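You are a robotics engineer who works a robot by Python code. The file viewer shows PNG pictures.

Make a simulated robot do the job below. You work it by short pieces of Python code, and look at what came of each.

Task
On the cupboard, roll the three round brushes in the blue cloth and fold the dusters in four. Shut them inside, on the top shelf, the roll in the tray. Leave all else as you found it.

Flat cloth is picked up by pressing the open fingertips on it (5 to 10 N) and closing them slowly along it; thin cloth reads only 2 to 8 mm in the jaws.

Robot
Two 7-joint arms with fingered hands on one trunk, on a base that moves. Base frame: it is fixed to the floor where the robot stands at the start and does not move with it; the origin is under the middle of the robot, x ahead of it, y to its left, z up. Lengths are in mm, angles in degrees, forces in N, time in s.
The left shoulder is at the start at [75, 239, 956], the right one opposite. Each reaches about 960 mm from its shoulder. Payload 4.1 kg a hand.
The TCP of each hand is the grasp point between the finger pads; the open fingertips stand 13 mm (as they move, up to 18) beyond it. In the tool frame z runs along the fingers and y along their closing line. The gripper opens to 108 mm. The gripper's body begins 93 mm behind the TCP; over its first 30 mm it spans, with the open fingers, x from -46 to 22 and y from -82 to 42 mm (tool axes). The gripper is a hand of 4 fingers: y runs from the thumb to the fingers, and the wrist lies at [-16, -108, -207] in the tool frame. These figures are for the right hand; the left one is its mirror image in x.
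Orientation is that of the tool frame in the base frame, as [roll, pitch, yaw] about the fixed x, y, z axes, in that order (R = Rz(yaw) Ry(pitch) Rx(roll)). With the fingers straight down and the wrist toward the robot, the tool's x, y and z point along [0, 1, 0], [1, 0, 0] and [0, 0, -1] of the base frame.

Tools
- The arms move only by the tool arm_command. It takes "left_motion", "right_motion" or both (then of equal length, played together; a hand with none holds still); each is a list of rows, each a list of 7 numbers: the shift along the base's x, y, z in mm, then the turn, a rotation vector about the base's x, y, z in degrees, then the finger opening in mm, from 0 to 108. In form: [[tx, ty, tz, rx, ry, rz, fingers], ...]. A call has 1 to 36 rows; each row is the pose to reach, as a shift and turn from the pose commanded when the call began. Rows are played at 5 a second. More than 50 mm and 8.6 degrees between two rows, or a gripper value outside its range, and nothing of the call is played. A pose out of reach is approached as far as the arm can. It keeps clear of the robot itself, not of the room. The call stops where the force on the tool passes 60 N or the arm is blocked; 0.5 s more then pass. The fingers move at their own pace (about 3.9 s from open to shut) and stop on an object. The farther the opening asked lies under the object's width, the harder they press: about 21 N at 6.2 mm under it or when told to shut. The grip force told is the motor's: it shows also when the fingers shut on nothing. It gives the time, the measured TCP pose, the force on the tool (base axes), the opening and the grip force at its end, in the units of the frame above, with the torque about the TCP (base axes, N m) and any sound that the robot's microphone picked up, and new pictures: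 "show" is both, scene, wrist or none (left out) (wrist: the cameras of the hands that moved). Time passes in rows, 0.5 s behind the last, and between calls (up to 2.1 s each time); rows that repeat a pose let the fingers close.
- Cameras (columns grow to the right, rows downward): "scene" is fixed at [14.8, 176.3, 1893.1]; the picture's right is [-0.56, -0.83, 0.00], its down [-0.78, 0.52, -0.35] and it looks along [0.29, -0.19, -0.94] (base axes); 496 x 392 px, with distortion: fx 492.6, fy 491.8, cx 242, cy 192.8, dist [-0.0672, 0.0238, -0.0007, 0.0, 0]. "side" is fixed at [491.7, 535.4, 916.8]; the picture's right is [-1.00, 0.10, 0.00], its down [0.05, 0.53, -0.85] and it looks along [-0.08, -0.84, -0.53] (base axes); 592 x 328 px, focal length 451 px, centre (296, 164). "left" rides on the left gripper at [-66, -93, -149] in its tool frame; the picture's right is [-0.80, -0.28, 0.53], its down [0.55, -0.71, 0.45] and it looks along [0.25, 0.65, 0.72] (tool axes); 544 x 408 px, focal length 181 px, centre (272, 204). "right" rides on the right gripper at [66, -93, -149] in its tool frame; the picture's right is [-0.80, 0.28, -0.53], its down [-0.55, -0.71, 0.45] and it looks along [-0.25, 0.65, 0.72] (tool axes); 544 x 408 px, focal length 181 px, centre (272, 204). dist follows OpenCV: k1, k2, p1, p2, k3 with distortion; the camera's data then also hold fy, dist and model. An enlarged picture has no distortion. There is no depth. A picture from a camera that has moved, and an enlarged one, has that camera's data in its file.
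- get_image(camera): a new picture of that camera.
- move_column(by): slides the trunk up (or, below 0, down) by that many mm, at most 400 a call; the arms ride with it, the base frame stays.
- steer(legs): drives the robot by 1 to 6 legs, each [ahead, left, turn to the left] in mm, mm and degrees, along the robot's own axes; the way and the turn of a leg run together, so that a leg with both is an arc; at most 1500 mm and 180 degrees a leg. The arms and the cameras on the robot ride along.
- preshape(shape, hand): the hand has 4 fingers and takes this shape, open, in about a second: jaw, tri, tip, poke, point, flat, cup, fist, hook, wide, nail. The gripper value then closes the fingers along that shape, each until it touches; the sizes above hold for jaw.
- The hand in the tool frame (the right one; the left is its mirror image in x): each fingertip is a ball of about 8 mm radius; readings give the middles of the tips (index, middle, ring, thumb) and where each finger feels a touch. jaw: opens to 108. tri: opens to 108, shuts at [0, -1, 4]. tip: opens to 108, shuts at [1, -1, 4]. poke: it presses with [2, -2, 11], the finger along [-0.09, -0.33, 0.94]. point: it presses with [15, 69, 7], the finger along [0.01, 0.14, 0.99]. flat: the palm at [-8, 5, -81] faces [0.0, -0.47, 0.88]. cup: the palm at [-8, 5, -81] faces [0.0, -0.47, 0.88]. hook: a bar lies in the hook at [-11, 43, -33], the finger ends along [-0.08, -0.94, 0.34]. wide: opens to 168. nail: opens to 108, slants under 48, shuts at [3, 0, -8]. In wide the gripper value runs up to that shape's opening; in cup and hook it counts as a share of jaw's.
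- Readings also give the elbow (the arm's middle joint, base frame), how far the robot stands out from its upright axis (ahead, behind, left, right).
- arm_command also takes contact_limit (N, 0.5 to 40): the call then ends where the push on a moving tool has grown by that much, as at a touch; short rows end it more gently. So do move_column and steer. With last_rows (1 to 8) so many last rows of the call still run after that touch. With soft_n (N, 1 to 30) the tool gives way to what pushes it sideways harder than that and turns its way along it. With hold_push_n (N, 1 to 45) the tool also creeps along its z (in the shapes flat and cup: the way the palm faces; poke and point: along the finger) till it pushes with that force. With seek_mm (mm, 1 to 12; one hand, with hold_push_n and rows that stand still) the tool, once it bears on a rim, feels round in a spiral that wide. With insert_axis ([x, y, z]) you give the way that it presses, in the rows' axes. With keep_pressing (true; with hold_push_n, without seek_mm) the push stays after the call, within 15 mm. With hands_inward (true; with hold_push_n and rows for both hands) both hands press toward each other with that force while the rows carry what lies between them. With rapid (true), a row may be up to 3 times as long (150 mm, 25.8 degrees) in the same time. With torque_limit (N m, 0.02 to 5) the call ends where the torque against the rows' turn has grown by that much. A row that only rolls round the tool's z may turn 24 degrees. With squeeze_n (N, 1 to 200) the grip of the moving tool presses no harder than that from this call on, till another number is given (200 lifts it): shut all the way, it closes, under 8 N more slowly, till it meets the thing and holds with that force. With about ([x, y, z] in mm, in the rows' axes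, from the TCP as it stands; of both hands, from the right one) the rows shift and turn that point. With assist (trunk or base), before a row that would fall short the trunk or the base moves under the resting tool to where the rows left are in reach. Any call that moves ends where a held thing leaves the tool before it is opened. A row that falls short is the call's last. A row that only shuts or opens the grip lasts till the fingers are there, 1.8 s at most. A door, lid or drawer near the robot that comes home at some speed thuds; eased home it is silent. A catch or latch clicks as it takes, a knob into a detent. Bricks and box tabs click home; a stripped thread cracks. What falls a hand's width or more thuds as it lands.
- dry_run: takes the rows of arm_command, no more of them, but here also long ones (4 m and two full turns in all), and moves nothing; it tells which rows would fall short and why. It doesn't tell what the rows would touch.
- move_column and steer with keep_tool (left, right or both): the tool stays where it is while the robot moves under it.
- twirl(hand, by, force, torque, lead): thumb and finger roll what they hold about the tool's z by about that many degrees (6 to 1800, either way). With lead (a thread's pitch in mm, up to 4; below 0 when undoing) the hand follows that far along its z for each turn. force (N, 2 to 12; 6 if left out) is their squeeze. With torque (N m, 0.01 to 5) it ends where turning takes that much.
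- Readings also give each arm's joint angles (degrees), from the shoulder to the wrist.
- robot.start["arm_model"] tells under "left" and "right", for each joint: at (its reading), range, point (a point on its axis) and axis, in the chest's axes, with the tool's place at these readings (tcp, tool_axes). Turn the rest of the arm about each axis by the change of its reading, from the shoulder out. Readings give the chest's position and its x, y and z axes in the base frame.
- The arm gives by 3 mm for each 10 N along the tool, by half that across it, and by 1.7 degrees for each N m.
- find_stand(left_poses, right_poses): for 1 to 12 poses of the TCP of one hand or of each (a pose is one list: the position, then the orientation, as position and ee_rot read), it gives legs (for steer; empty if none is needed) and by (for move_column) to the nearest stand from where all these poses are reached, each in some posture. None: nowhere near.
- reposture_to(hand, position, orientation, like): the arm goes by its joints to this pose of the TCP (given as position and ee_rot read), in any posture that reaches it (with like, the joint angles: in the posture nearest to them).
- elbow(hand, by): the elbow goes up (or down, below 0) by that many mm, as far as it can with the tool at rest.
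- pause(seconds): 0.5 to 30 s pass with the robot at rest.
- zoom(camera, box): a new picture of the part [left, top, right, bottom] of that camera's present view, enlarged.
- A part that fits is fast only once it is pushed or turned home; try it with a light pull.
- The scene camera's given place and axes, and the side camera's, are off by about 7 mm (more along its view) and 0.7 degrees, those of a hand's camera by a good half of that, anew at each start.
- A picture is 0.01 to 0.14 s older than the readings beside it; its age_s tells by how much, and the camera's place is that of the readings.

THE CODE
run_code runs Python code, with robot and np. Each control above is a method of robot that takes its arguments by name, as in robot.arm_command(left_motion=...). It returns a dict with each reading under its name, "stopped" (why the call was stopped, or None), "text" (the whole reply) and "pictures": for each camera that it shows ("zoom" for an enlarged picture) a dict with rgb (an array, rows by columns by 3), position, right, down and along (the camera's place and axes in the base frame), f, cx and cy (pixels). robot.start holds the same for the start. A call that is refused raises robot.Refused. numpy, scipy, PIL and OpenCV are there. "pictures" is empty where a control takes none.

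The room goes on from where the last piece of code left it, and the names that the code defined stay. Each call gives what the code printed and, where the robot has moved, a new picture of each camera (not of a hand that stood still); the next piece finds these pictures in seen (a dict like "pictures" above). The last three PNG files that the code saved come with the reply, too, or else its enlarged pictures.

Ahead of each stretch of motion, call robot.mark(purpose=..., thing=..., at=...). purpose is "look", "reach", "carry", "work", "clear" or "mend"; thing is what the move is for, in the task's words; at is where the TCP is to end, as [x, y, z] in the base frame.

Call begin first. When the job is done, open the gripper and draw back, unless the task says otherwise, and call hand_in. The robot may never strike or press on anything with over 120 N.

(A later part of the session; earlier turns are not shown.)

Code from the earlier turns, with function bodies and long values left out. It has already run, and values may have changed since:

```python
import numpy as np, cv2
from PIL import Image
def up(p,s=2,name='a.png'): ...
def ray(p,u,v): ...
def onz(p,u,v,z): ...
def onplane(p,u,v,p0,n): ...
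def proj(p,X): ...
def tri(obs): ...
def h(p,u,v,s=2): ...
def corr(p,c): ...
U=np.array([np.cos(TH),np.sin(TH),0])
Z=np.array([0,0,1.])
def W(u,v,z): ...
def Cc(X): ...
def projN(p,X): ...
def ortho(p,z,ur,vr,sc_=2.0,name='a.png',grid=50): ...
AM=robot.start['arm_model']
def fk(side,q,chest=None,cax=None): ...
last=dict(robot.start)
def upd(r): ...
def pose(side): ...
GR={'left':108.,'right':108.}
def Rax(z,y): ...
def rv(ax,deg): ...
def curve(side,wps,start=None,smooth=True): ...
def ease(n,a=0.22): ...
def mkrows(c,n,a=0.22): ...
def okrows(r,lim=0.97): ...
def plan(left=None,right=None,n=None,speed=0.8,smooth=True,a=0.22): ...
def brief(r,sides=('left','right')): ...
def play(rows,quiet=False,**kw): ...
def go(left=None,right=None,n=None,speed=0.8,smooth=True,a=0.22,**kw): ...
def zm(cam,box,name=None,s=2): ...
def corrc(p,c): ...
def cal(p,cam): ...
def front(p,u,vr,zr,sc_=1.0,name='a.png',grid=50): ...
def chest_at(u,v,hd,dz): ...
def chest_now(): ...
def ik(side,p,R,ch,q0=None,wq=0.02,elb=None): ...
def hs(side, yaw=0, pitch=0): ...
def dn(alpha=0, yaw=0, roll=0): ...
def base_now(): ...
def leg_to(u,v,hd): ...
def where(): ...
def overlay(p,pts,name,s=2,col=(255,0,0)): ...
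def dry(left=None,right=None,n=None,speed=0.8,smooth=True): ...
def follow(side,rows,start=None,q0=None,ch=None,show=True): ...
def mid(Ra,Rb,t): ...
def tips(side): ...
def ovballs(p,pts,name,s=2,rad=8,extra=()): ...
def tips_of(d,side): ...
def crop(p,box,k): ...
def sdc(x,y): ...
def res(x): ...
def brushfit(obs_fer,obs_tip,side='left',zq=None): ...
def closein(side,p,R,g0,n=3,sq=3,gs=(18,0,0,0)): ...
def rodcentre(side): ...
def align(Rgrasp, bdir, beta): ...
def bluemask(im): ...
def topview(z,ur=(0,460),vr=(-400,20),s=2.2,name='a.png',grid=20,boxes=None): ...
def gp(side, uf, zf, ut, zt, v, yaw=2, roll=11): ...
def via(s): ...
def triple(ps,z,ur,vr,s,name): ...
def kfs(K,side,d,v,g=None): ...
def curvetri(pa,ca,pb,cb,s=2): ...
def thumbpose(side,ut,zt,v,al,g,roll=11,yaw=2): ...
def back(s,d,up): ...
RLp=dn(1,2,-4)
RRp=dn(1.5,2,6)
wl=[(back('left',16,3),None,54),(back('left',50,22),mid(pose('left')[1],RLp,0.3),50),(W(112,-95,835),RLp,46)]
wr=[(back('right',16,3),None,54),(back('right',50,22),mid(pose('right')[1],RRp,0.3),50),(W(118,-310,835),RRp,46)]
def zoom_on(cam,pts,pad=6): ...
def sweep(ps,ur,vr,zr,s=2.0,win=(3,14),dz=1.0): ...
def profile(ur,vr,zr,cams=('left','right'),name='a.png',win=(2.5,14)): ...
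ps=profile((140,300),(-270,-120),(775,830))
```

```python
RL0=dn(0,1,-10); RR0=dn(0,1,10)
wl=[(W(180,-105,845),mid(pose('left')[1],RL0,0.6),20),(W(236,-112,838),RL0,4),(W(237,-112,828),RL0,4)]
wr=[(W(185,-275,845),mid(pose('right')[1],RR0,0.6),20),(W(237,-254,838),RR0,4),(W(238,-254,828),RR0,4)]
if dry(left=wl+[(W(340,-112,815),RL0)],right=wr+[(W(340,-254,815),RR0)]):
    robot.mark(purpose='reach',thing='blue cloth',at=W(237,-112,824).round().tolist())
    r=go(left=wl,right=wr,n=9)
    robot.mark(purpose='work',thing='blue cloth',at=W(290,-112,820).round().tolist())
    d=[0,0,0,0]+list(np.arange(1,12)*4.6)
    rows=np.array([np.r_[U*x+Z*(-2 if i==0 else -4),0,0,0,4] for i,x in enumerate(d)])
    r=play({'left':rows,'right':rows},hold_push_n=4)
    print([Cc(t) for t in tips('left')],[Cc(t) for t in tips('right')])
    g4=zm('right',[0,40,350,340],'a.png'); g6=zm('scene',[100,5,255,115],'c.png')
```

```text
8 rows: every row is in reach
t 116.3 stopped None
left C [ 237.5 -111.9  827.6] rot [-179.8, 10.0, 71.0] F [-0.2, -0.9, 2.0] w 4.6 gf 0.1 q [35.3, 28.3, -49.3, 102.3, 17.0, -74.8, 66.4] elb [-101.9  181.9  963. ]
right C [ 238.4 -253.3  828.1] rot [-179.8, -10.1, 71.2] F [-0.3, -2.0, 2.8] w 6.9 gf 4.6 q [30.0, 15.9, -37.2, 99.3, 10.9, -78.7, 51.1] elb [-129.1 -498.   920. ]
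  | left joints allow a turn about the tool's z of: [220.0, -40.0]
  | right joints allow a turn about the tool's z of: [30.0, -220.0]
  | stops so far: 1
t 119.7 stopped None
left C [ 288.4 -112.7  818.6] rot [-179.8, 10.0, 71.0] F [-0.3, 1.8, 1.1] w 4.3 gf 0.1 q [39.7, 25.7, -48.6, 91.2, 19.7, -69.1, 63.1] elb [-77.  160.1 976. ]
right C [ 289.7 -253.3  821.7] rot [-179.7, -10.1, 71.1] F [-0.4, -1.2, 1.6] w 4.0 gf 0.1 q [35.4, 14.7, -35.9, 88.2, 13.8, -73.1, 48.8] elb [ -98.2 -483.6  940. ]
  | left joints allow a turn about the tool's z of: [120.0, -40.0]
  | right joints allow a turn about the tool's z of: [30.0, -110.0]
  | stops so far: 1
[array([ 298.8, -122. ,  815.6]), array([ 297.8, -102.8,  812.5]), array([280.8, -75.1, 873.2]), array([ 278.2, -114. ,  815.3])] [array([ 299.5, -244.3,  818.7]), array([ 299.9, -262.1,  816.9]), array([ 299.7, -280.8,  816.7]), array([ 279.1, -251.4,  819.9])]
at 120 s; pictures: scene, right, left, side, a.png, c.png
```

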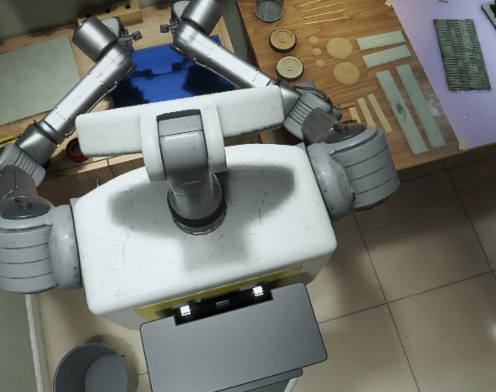

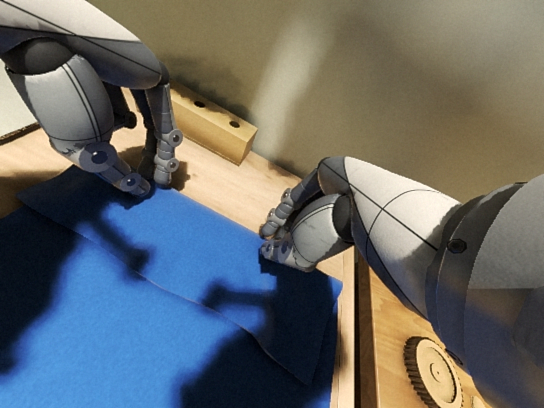

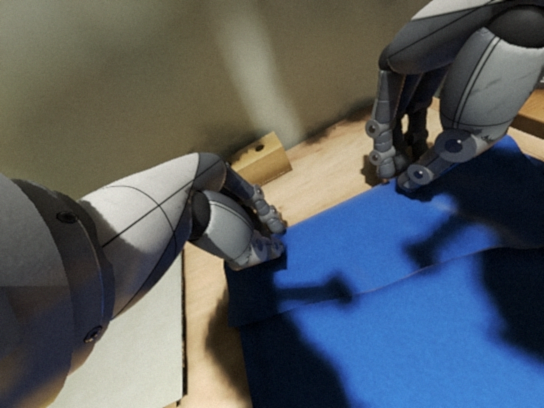

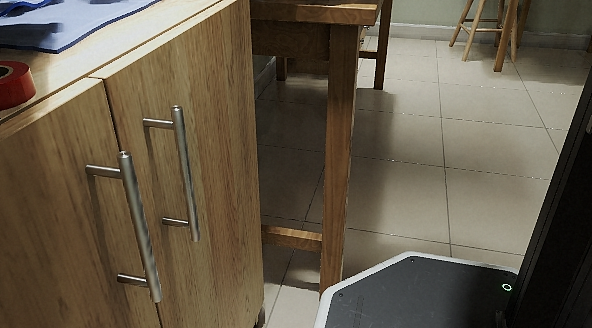

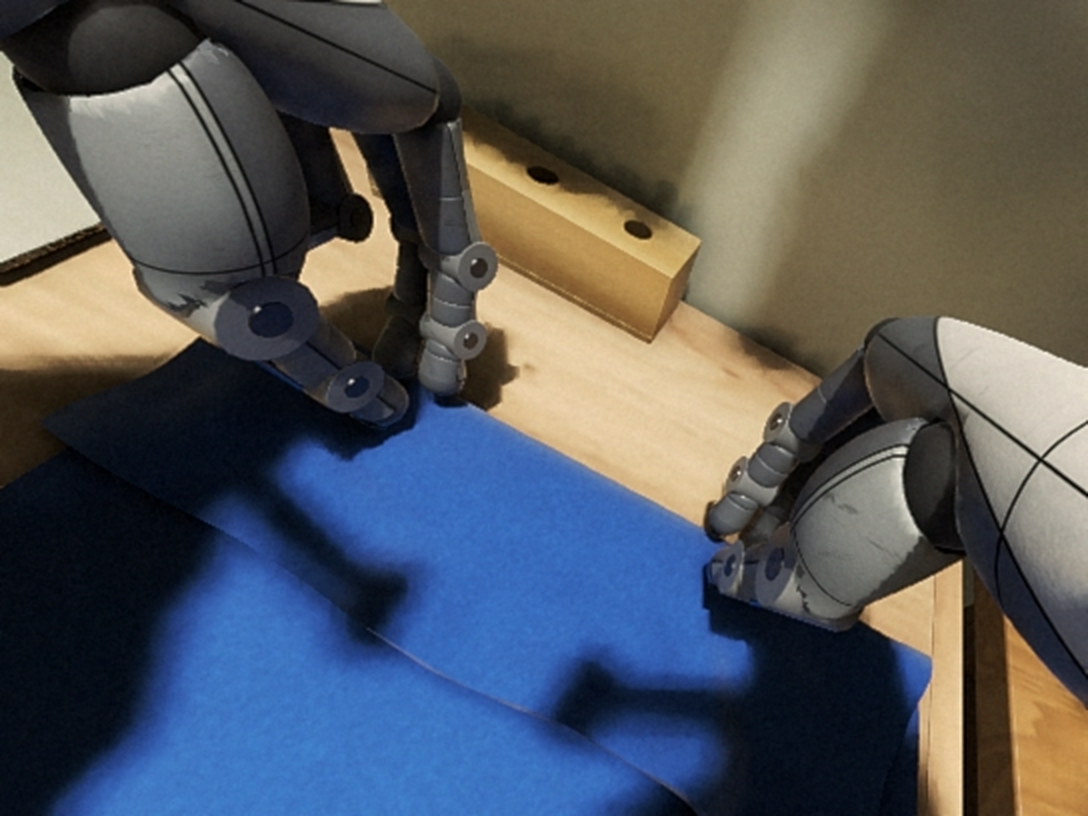

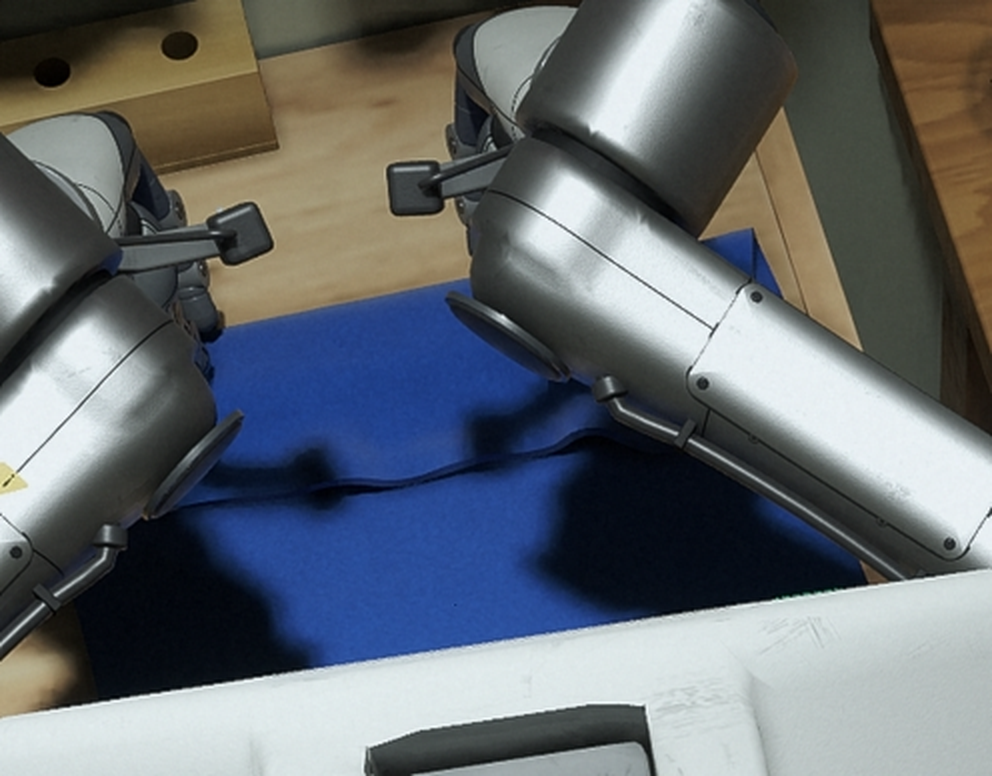

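```python
for c in ['scene','left','right','side']:
    p=robot.get_image(camera=c)['pictures'][c]; globals()['P_'+c]=p
ims=[np.array(Image.fromarray(globals()['P_'+c]['rgb']).resize((816,612))) for c in ['left','right']]
Image.fromarray(np.hstack(ims)).save('b.png')
ps=profile((160,330),(-240,-130),(775,830),name='a.png')
topview(790,(60,400),(-400,0),2.2,'c.png')
brief(last)
```

```text
t 119.7 stopped None
left C [ 288.4 -112.7  818.6] rot [-179.8, 10.0, 71.0] F [-0.3, 1.8, 1.1] w 4.3 gf 0.1 q [39.7, 25.7, -48.6, 91.2, 19.7, -69.1, 63.1] elb [-77.  160.1 976. ]
right C [ 289.7 -253.3  821.7] rot [-179.7, -10.1, 71.1] F [-0.4, -1.2, 1.6] w 4.0 gf 0.1 q [35.4, 14.7, -35.9, 88.2, 13.8, -73.1, 48.8] elb [ -98.2 -483.6  940. ]
  | left joints allow a turn about the tool's z of: [120.0, -40.0]
  | right joints allow a turn about the tool's z of: [30.0, -110.0]
  | stops so far: 1
at 120 s; pictures: b.png, a.png, c.png
```

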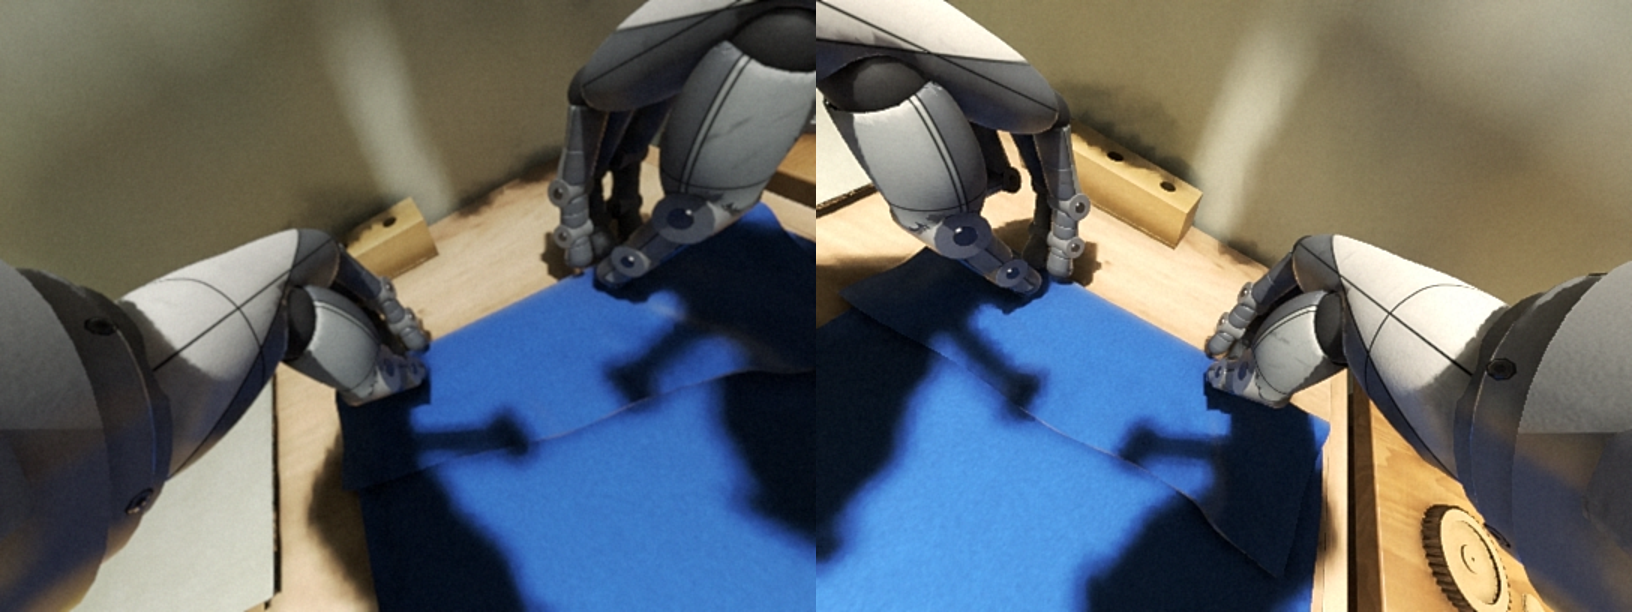

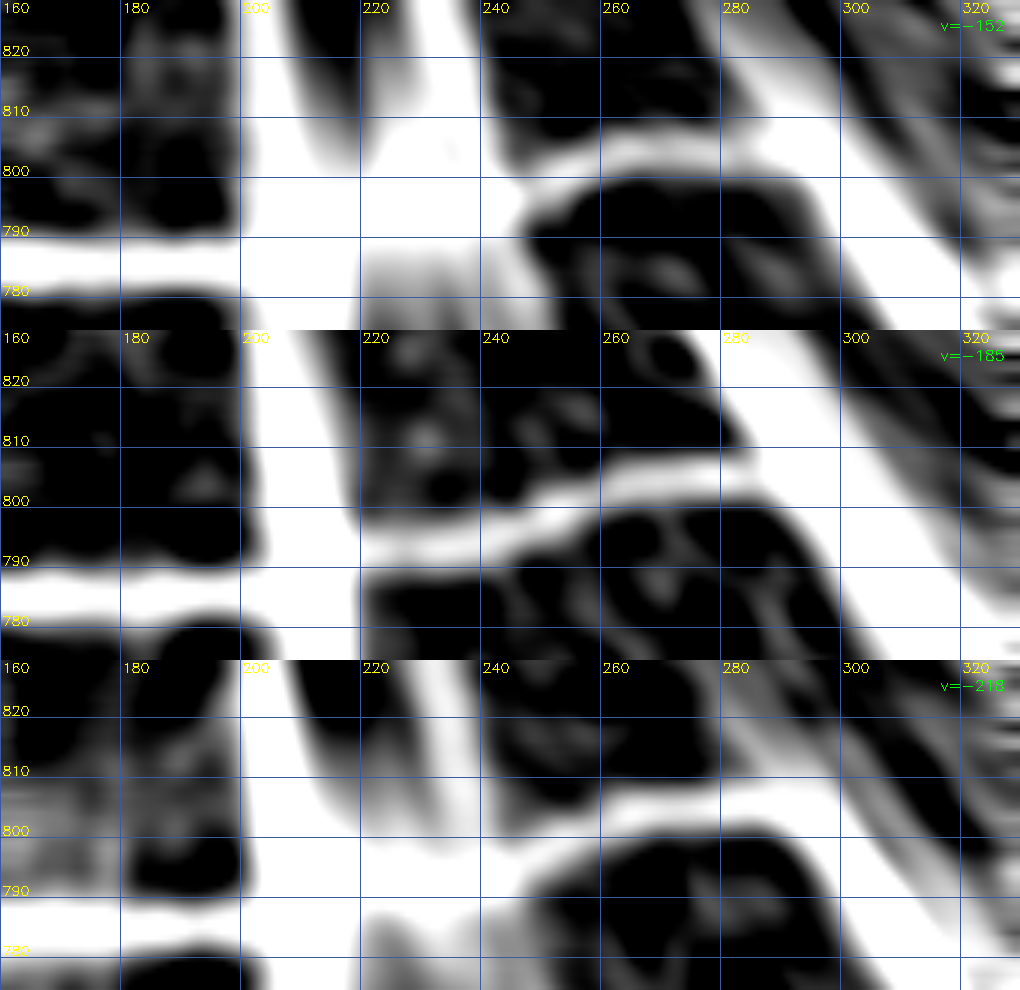

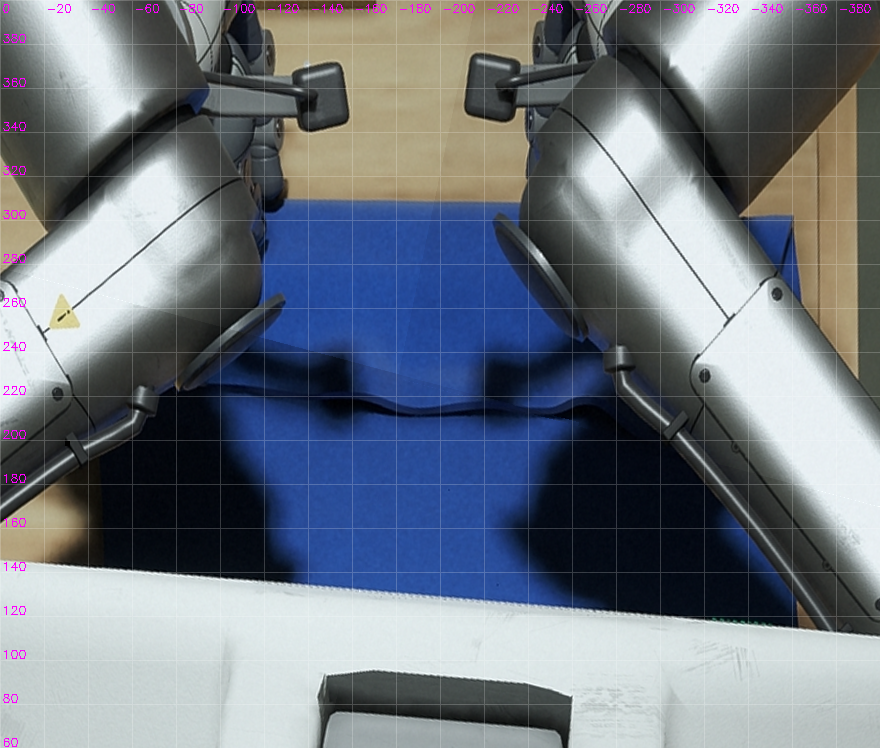

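```python
pl=cal(P_left,'left'); pr=cal(P_right,'right')
triple([pl,pr],789,(120,340),(-400,-10),2.2,'a.png')
print([Cc(t).round(1) for t in tips('left')]); print([Cc(t).round(1) for t in tips('right')])
print(last['text'])
```

```text
[array([ 298.8, -122. ,  815.6]), array([ 297.8, -102.8,  812.5]), array([280.8, -75.1, 873.2]), array([ 278.2, -114. ,  815.3])]
[array([ 299.5, -244.3,  818.7]), array([ 299.9, -262.1,  816.9]), array([ 299.7, -280.8,  816.7]), array([ 279.1, -251.4,  819.9])]
time_s: 119.7
left_position: [854.7, -46.8, 818.6]
left_ee_rot: [-179.8, 10.0, 71.0]
left_wrist_force: [-0.3, 1.8, 1.1]
left_wrist_torque: [-0.01, -0.13, -0.02]
left_gripper_width: 4.3
left_finger_force: 0.1
left_shape: tri
left_fingertips: [[-8.8, 10.3, 4.6], [10.6, 9.6, 4.3], [27.6, -7.2, -60.3], [-0.6, -10.2, 3.5]]
left_joint angles: [39.7, 25.7, -48.6, 91.2, 19.7, -69.1, 63.1]
left_elbow: [604.0, 334.0, 976.0]
right_position: [808.1, -179.5, 821.7]
right_ee_rot: [-179.7, -10.1, 71.1]
right_wrist_force: [-0.4, -1.2, 1.6]
right_wrist_torque: [0.03, 0.06, 0.0]
right_gripper_width: 4.0
right_finger_force: 0.1
right_shape: jaw
right_fingertips: [[8.2, 10.0, 4.5], [-9.7, 10.0, 3.1], [-28.1, 9.5, 0.0], [1.7, -10.6, 2.2]]
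right_joint angles: [35.4, 14.7, -35.9, 88.2, 13.8, -73.1, 48.8]
right_elbow: [365.0, -264.0, 940.0]
left joints allow a turn about the tool's z of: [120.0, -40.0]
right joints allow a turn about the tool's z of: [30.0, -110.0]
trunk travel left (down, up): [-738.0, 202.0]
robot x, y, heading: [158.5, 119.0, -20.0]
stands out: [770.0, 290.0, 430.0, 370.0]
chest position: [165.2, 119.3, 1229.7]
chest axes: [[0.9394, -0.3428, -0.0047], [0.3428, 0.9394, -0.0002], [0.0044, -0.0014, 1.0]]
stops so far: 1
at 120 s; pictures: a.png
```

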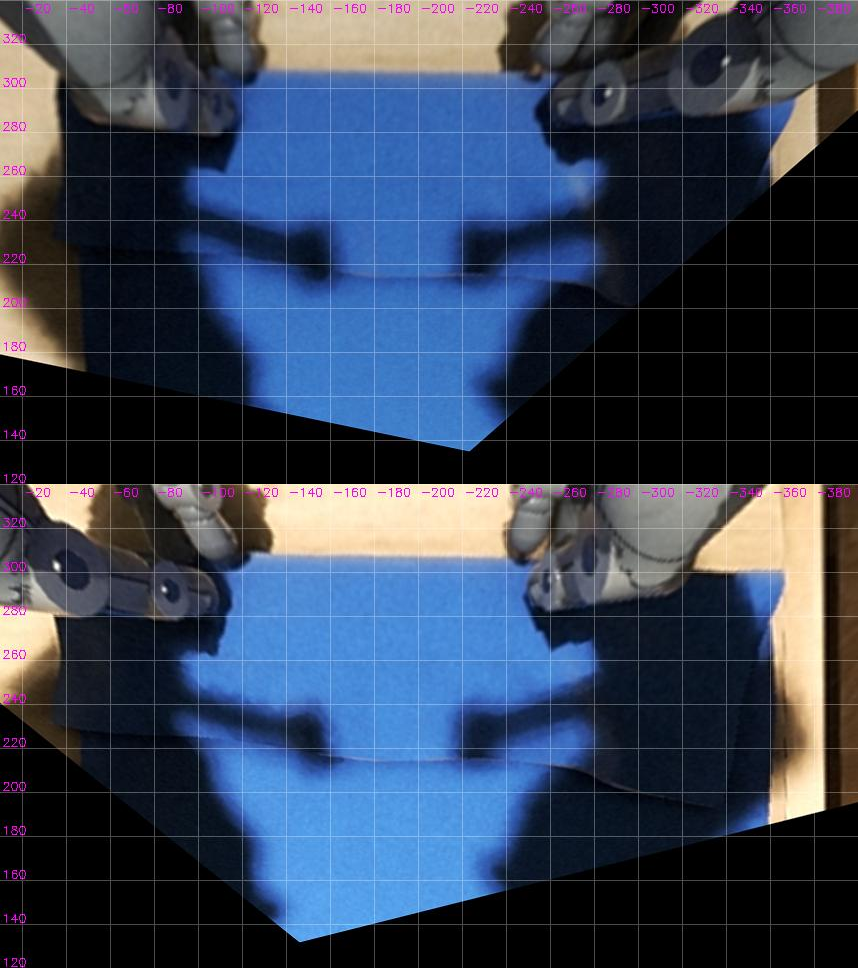

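```python
robot.mark(purpose='work',thing='blue cloth with the brushes',at=W(254,-258,823).tolist())
RL=pose('left')[1]; RR=pose('right')[1]
L=[(W(280,-113,829),RL,4),(W(262,-113,829),RL,4),(W(256,-113,823),RL,4)]
R_=[(W(280,-255,831),RR,4),(W(260,-257,831),RR,4),(W(253,-258,825),RR,4)]
r=go(left=L,right=R_,n=5)
ps=profile((180,350),(-240,-130),(775,830),name='a.png')
```

```text
t 121.2 stopped None
left C [ 256.3 -113.   823.4] rot [-179.9, 10.1, 71.0] F [-1.0, 0.6, 1.7] w 4.3 gf 0.0 q [36.5, 26.9, -48.5, 98.2, 17.5, -72.9, 64.7] elb [-95.  171.6 965. ]
right C [ 252.4 -257.8  825.7] rot [-179.8, -10.1, 71.2] F [2.3, -1.9, 1.9] w 4.0 gf 0.1 q [31.0, 15.7, -36.1, 96.6, 11.6, -77.1, 49.8] elb [-123.5 -495.9  924. ]
  | left joints allow a turn about the tool's z of: [150.0, -40.0]
  | right joints allow a turn about the tool's z of: [40.0, -150.0]
  | stops so far: 1
at 121 s; pictures: scene, right, left, side, a.png
```

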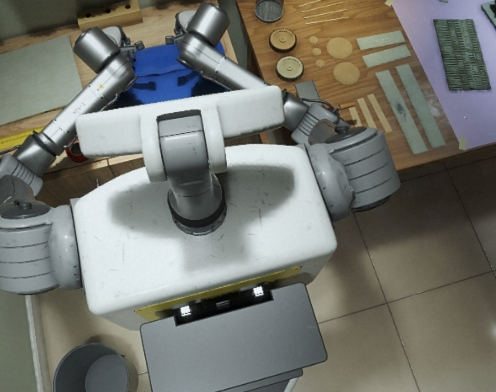

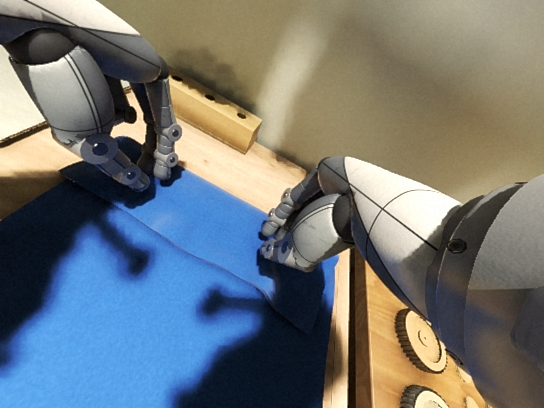

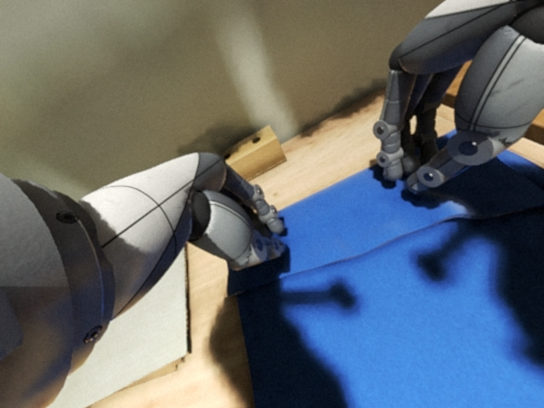

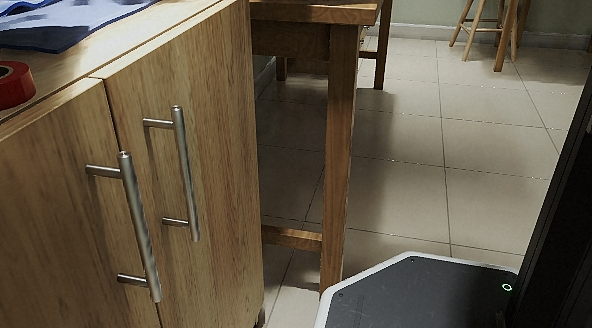

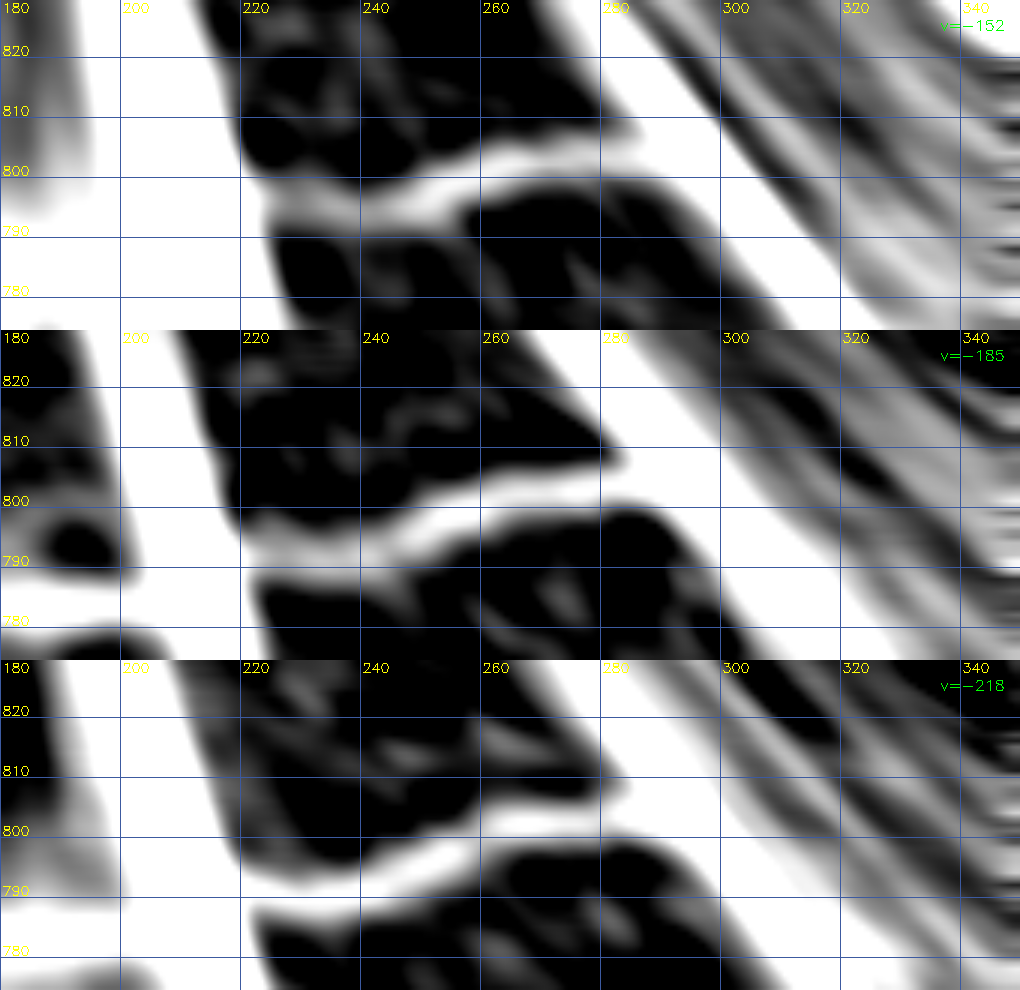

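```python
robot.mark(purpose='work',thing='blue cloth with the brushes',at=W(328,-258,818).tolist())
def stroke(dz,du,n,n0=3,g=4):
    rows=[np.r_[Z*dz*min(1,(i+1)/2),0,0,0,g] for i in range(n0)]
    rows+=[np.r_[Z*dz+U*du*(i+1)/n,0,0,0,g] for i in range(n)]
    return np.array(rows)
r=play({'left':stroke(-6,62,14,4,GR['left']),'right':stroke(-7,75,14,4,GR['right'])},hold_push_n=5)
ps=profile((200,370),(-240,-130),(775,830),name='a.png')
pl=cal(robot.get_image(camera='left')['pictures']['left'],'left'); pr=cal(robot.get_image(camera='right')['pictures']['right'],'right')
triple([pl,pr],800,(160,380),(-400,-10),2.2,'b.png')
```

```text
t 125.3 stopped None
left C [ 318.  -114.6  812.3] rot [-179.9, 10.0, 71.0] F [1.1, 1.2, 6.5] w 4.0 gf 0.0 q [42.3, 23.4, -47.9, 83.6, 21.0, -65.6, 60.4] elb [-62.9 141.8 983. ]
right C [ 327.4 -256.5  810.8] rot [-179.7, -10.1, 71.1] F [-0.3, -0.7, 1.2] w 3.6 gf 0.1 q [39.4, 13.3, -34.9, 78.2, 15.7, -67.6, 46.3] elb [ -77.6 -469.8  956. ]
  | left joints allow a turn about the tool's z of: [100.0, -40.0]
  | right joints allow a turn about the tool's z of: [30.0, -90.0]
  | stops so far: 1
at 126 s; pictures: scene, right, left, side, a.png, b.png
```

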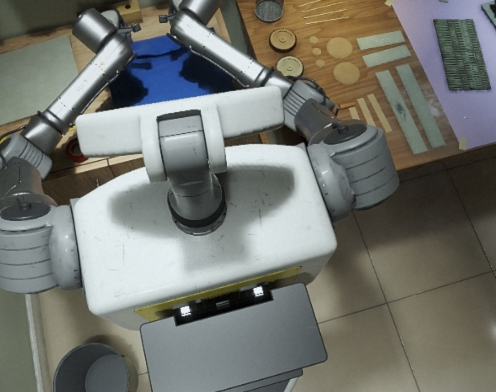

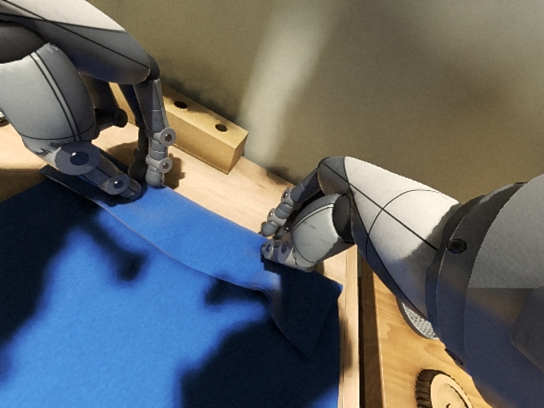

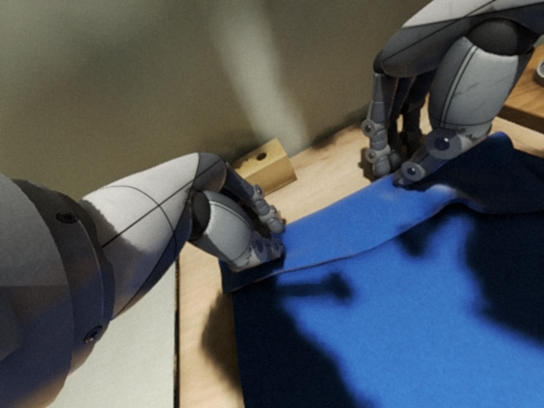

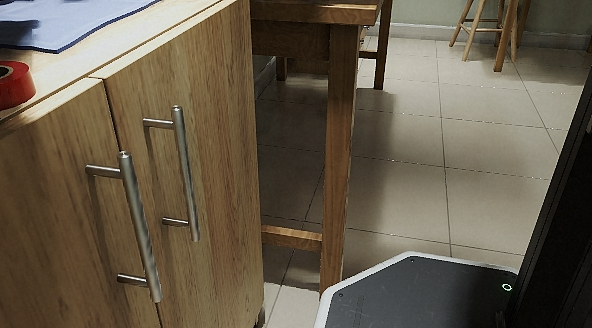

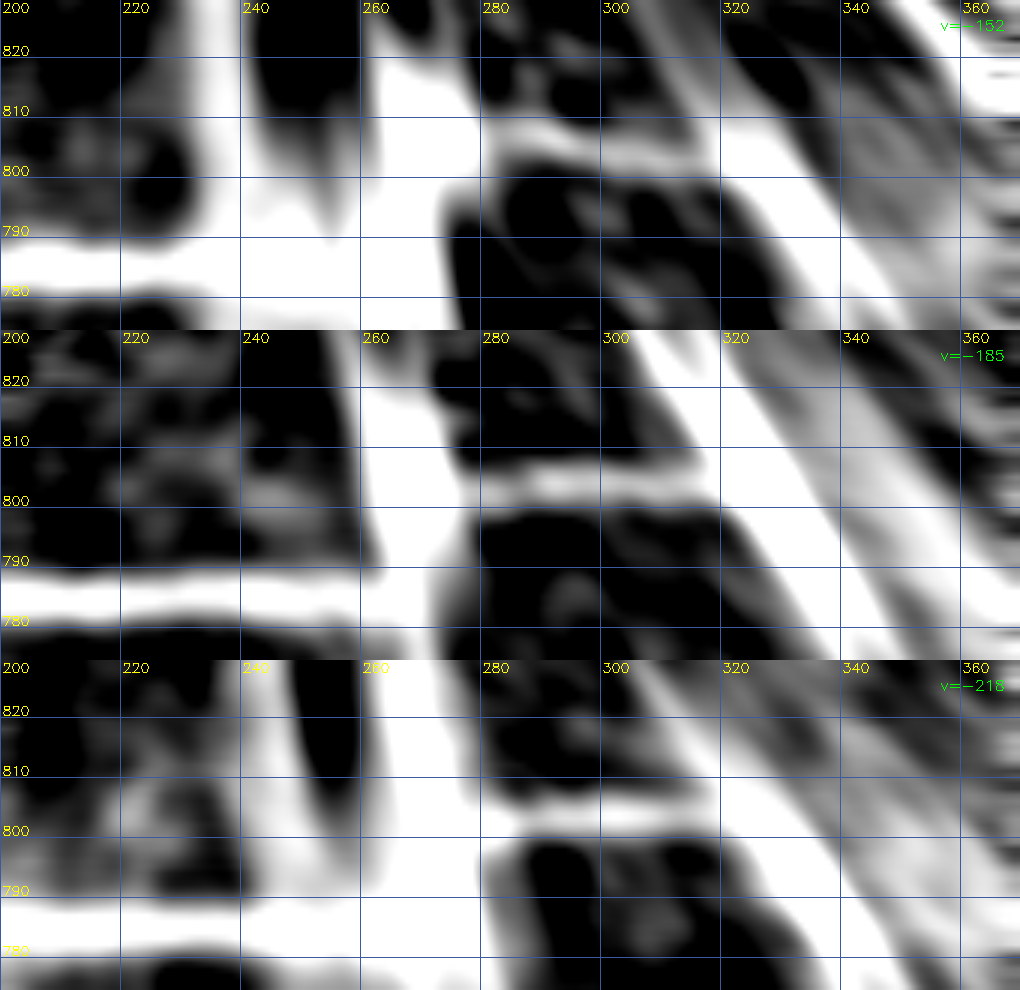

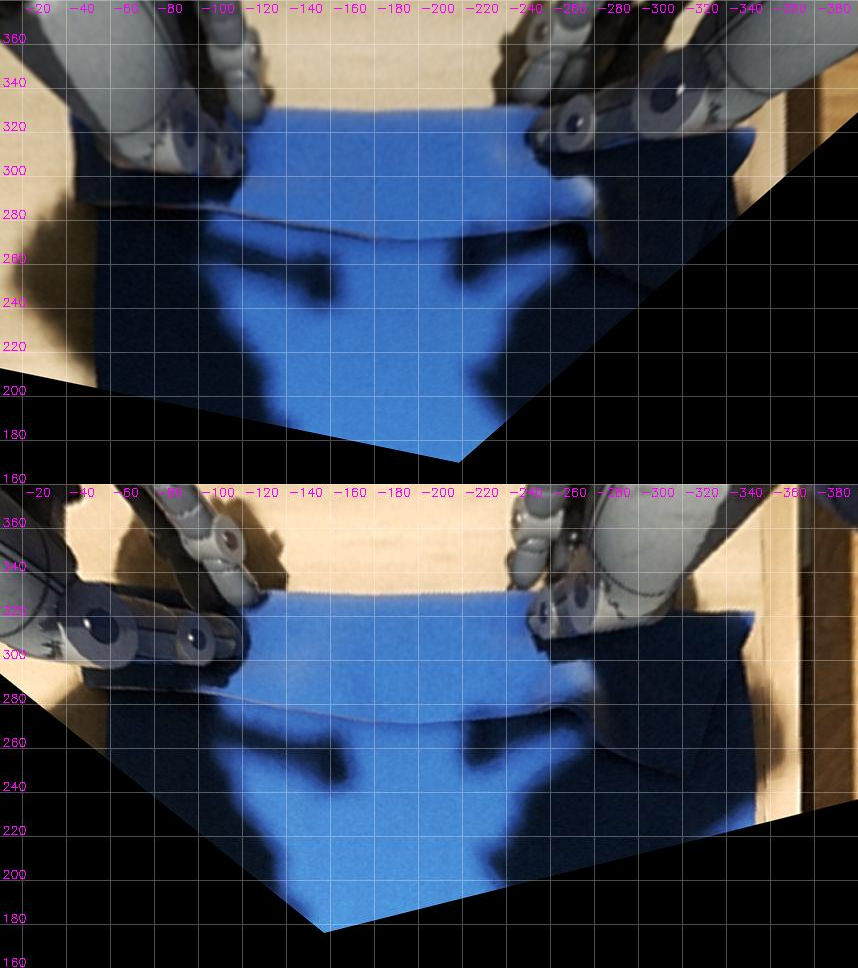

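```python
a=zm('left',(210,130,544,330),'a.png'); b=zm('right',(30,140,360,380),'b.png')
topview(795,(120,400),(-400,0),2.2,'c.png')
```

```text
at 126 s; pictures: a.png, b.png, c.png
```

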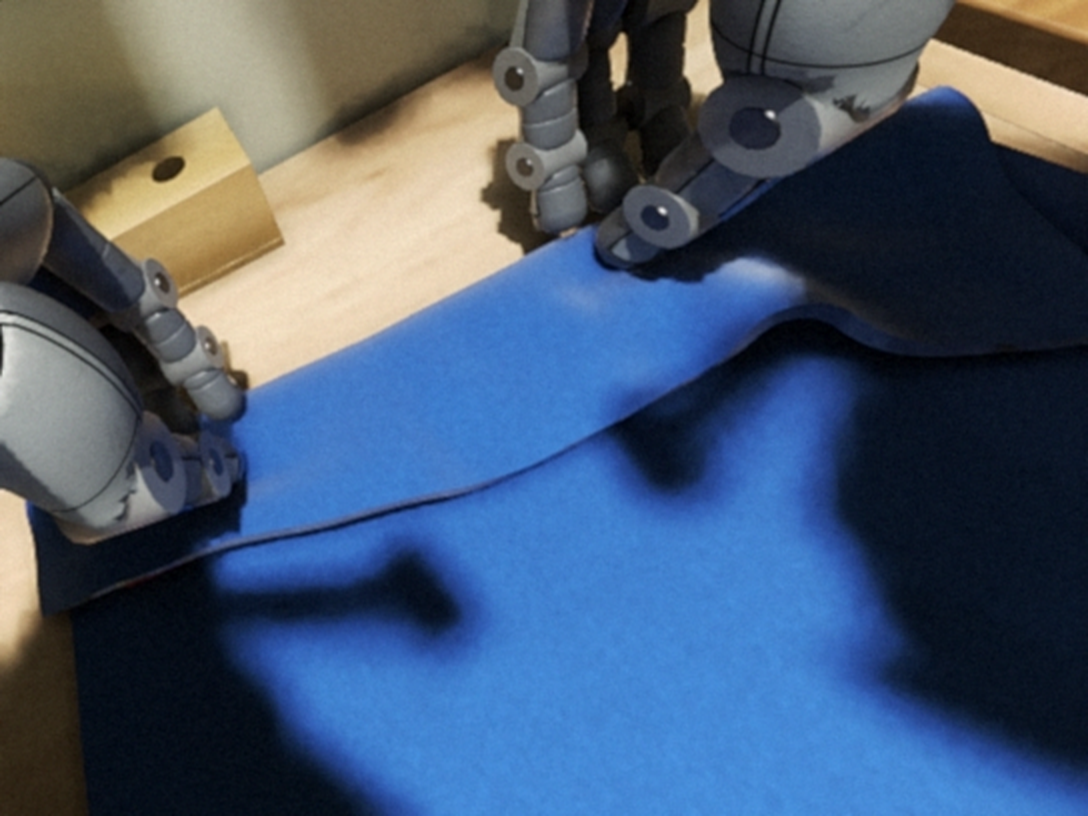

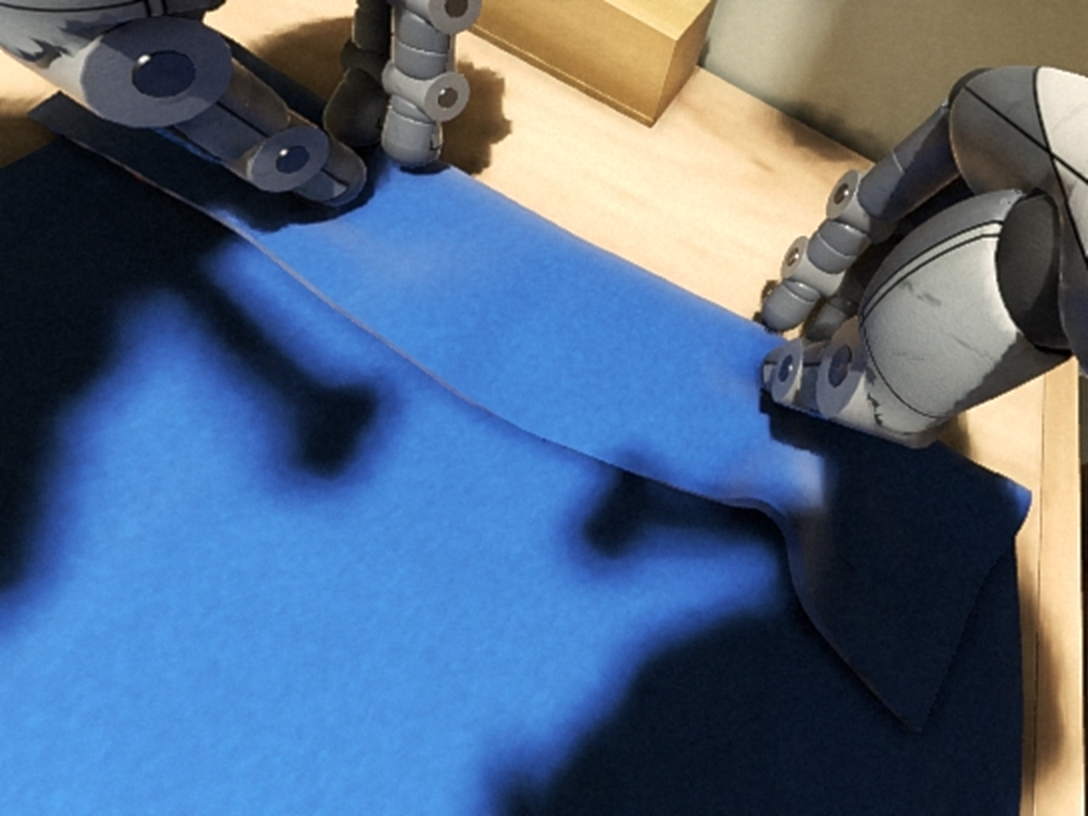

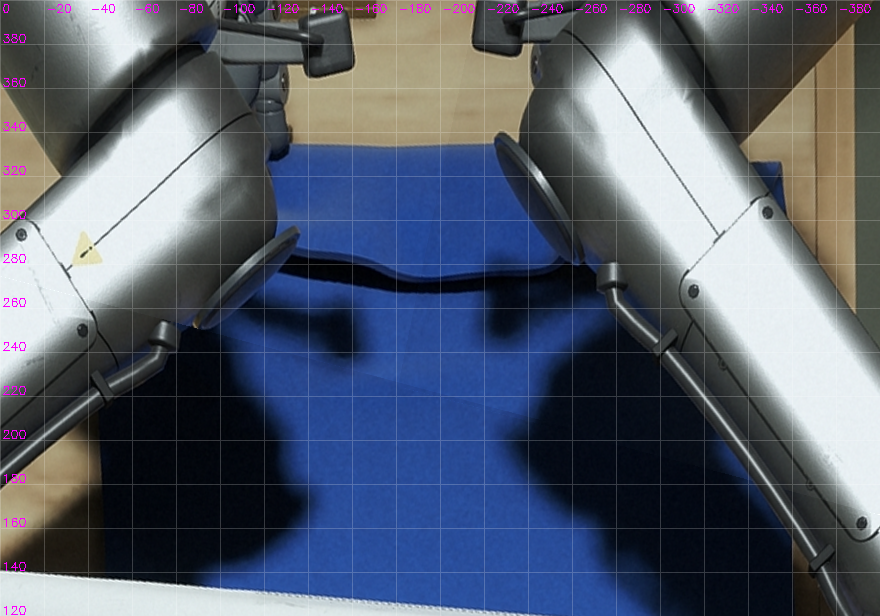

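```python
print(AM['right']['range']); print(AM['left']['range'])
ch=chest_now()
for name,chh in (('now',ch),('up80',chest_at(-417,-192,0,80)),('back60',chest_at(-477,-192,0,0))):
    print(name)
    for s,v in (('left',-97),('right',-305)):
        q=None
        for (u,z,al) in ((200,850,0),(118,830,0),(118,795,0),(60,800,0),(10,830,10),(120,930,10),(330,860,15)):
            q,ep,er,el,wr=ik(s,W(u,v,z),dn(al,1,-4 if s=='left' else 4),chh,q0=q,wq=0.05)
            print('  ',s,u,z,al,q.round(),ep,er,el.round())
```

```text
[[-66.0, 170.0], [-23.0, 147.0], [-147.0, 147.0], [2.0, 144.0], [-164.0, 164.0], [-115.0, 115.0], [-172.0, 172.0]]
[[-66.0, 170.0], [-23.0, 147.0], [-147.0, 147.0], [2.0, 144.0], [-164.0, 164.0], [-115.0, 115.0], [-172.0, 172.0]]
now
   left 200 850 0 [ 34.  29. -50. 111.  14. -86.  66.] 0.0 0.0 [-107.  190.  960.]
   left 118 830 0 [ 26.  31. -54. 122.   6. -90.  69.] 0.0 0.0 [-159.  207.  932.]
   left 118 795 0 [ 23.  30. -56. 118.   3. -85.  70.] 0.0 0.0 [-172.  207.  924.]
   left 60 800 0 [ 18.  31. -58. 126.  -2. -90.  72.] 0.0 0.0 [-206.  216.  913.]
   left 10 830 10 [ 12.  32. -65. 134. -21. -92.  74.] 0.0 0.0 [-251.  223.  901.]
   left 120 930 10 [  29.   30.  -51.  132.    1. -100.   68.] 0.0 0.0 [-135.  199.  943.]
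   left 330 860 15 [ 40.  26. -50.  90.   3. -66.  67.] 0.0 0.0 [-71. 158. 977.]
   right 200 850 0 [ 26.  20. -36. 110.   9. -88.  48.] 0.0 0.0 [-148. -531.  914.]
   right 118 830 0 [ 16.  21. -40. 121.   2. -90.  51.] 0.0 0.0 [-213. -545.  888.]
   right 118 795 0 [ 14.  21. -42. 117.   0. -84.  51.] 0.0 0.0 [-228. -546.  883.]
   right 60 800 0 [  8.  22. -45. 126.  -5. -88.  52.] 0.0 0.0 [-271. -554.  874.]
   right 10 830 10 [ -0.  24. -51. 134. -21. -84.  54.] 0.0 0.0 [-333. -564.  870.]
   right 120 930 10 [ 20.  20. -39. 132.  -3. -98.  50.] 0.0 0.0 [-186. -537.  896.]
   right 330 860 15 [ 34.  18. -36.  90.   1. -65.  50.] 0.0 0.0 [-103. -510.  939.]
up80
   left 200 850 0 [  51.   32.  -39.  122.   33. -108.   68.] 0.0 0.0 [-25. 185. 858.]
   left 118 830 0 [  46.   34.  -44.  137.   31. -114.   77.] 0.0 0.0 [-48. 205. 839.]
   left 118 795 0 [  43.   35.  -48.  136.   27. -110.   77.] 0.0 0.0 [-65. 213. 823.]
   left 60 800 0 [  43.   36.  -52.  143.   28. -114.   83.] 14.1 1.2 [-67. 218. 825.]
   left 10 830 10 [  12.  -22.  -33.  143.  -41. -114.    6.] 10.2 1.8 [-256. -116.  700.]
   left 120 930 10 [  38.  -22.  -11.  130.  -33. -114.    4.] 19.0 6.5 [-129. -127.  766.]
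   left 330 860 15 [ 47. -13.   2.  95. -17. -88.  13.] 0.0 0.0 [-66. -75. 793.]
   right 200 850 0 [  44.   21.  -27.  121.   23. -114.   51.] 0.0 0.0 [ -47. -515.  800.]
   right 118 830 0 [  42.   34.  -39.  138.   31. -114.   70.] 0.0 0.0 [ -64. -592.  820.]
   right 118 795 0 [  39.   34.  -43.  136.   26. -109.   70.] 0.0 0.0 [ -83. -600.  805.]
   right 60 800 0 [  37.   34.  -45.  143.   26. -114.   74.] 17.3 1.3 [ -91. -601.  797.]
   right 10 830 10 [  13.  -22.  -29.  143.  -39. -114.    2.] 18.9 3.4 [-250. -269.  701.]
   right 120 930 10 [  39.  -22.   -8.  132.  -31. -114.   -1.] 20.5 7.0 [-126. -258.  767.]
   right 330 860 15 [ 47. -13.   6.  97. -15. -88.   8.] 0.0 0.0 [ -65. -311.  793.]
back60
   left 200 850 0 [  62.   32.  -36.  110.   41. -107.   63.] 0.0 0.0 [-45. 166. 847.]
   left 118 830 0 [  57.   35.  -37.  127.   42. -114.   74.] 0.0 0.0 [-64. 190. 824.]
   left 118 795 0 [  54.   35.  -40.  127.   38. -111.   73.] 0.0 0.0 [-77. 197. 803.]
   left 60 800 0 [  55.   40.  -44.  139.   43. -114.   84.] 0.0 0.0 [-79. 220. 824.]
   left 10 830 10 [  65.   44.  -52.  143.   46. -114.   94.] 36.7 5.7 [-60. 224. 885.]
   left 120 930 10 [  73.   47.  -44.  131.   51. -108.   84.] 0.0 0.0 [-51. 227. 946.]
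   left 330 860 15 [ 73.  39. -56.  92.  36. -77.  68.] 0.0 0.0 [-32. 179. 919.]
   right 200 850 0 [  57.   22.  -23.  109.   30. -114.   48.] 0.0 0.0 [ -54. -501.  794.]
   right 118 830 0 [  55.   35.  -33.  128.   42. -114.   68.] 0.0 0.0 [ -73. -581.  810.]
   right 118 795 0 [  51.   35.  -36.  128.   38. -110.   68.] 0.0 0.0 [ -88. -588.  790.]
   right 60 800 0 [  52.   40.  -40.  139.   43. -114.   78.] 0.0 0.0 [ -92. -612.  807.]
   right 10 830 10 [  59.   43.  -44.  143.   45. -114.   86.] 40.5 6.1 [ -75. -618.  853.]
   right 120 930 10 [  68.   45.  -38.  131.   49. -110.   77.] 0.0 0.0 [ -57. -615.  917.]
   right 330 860 15 [ 69.  38. -49.  93.  35. -77.  61.] 0.0 0.0 [ -38. -569.  897.]
at 126 s; pictures: none, as the robot has not moved
```

```python
robot.mark(purpose='reach',thing='near edge of the blue cloth',at=W(120,-308,828).tolist())
RL=pose('left')[1]; RR=pose('right')[1]; R0=dn(0,1,0)
L=[(W(314,-112,838),RL,4),(W(250,-103,858),mid(RL,R0,0.5),25),(W(150,-96,845),R0,47),(W(120,-96,828),R0,47)]
R_=[(W(323,-259,838),RR,4),(W(255,-285,858),mid(RR,R0,0.5),25),(W(150,-308,845),R0,47),(W(120,-308,828),R0,47)]
if dry(L,R_):
    r=go(left=L,right=R_)
    pl=cal(robot.get_image(camera='left')['pictures']['left'],'left'); pr=cal(robot.get_image(camera='right')['pictures']['right'],'right')
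    triple([pl,pr],784.5,(20,240),(-400,-10),2.2,'b.png')
    topview(795,(120,420),(-400,0),2.2,'c.png')
```

```text
8 rows: every row is in reach
t 128.0 stopped None
left C [119.9 -95.6 826.4] rot [-179.8, 0.0, 70.9] F [0.2, 1.1, 0.9] w 46.2 gf 0.1 q [27.4, 30.1, -55.9, 120.4, 5.3, -92.8, 68.8] elb [-151.4  201.2  937. ]
right C [ 120.1 -307.9  827.7] rot [179.8, -0.2, 71.1] F [0.6, -2.0, 1.4] w 45.5 gf 0.0 q [17.9, 21.6, -42.6, 120.2, -0.1, -92.1, 50.6] elb [-207.  -544.3  892. ]
  | left joints allow a turn about the tool's z of: [270.0, -30.0]
  | right joints allow a turn about the tool's z of: [40.0, -260.0]
  | stops so far: 1
at 128 s; pictures: scene, right, left, side, b.png, c.png
```

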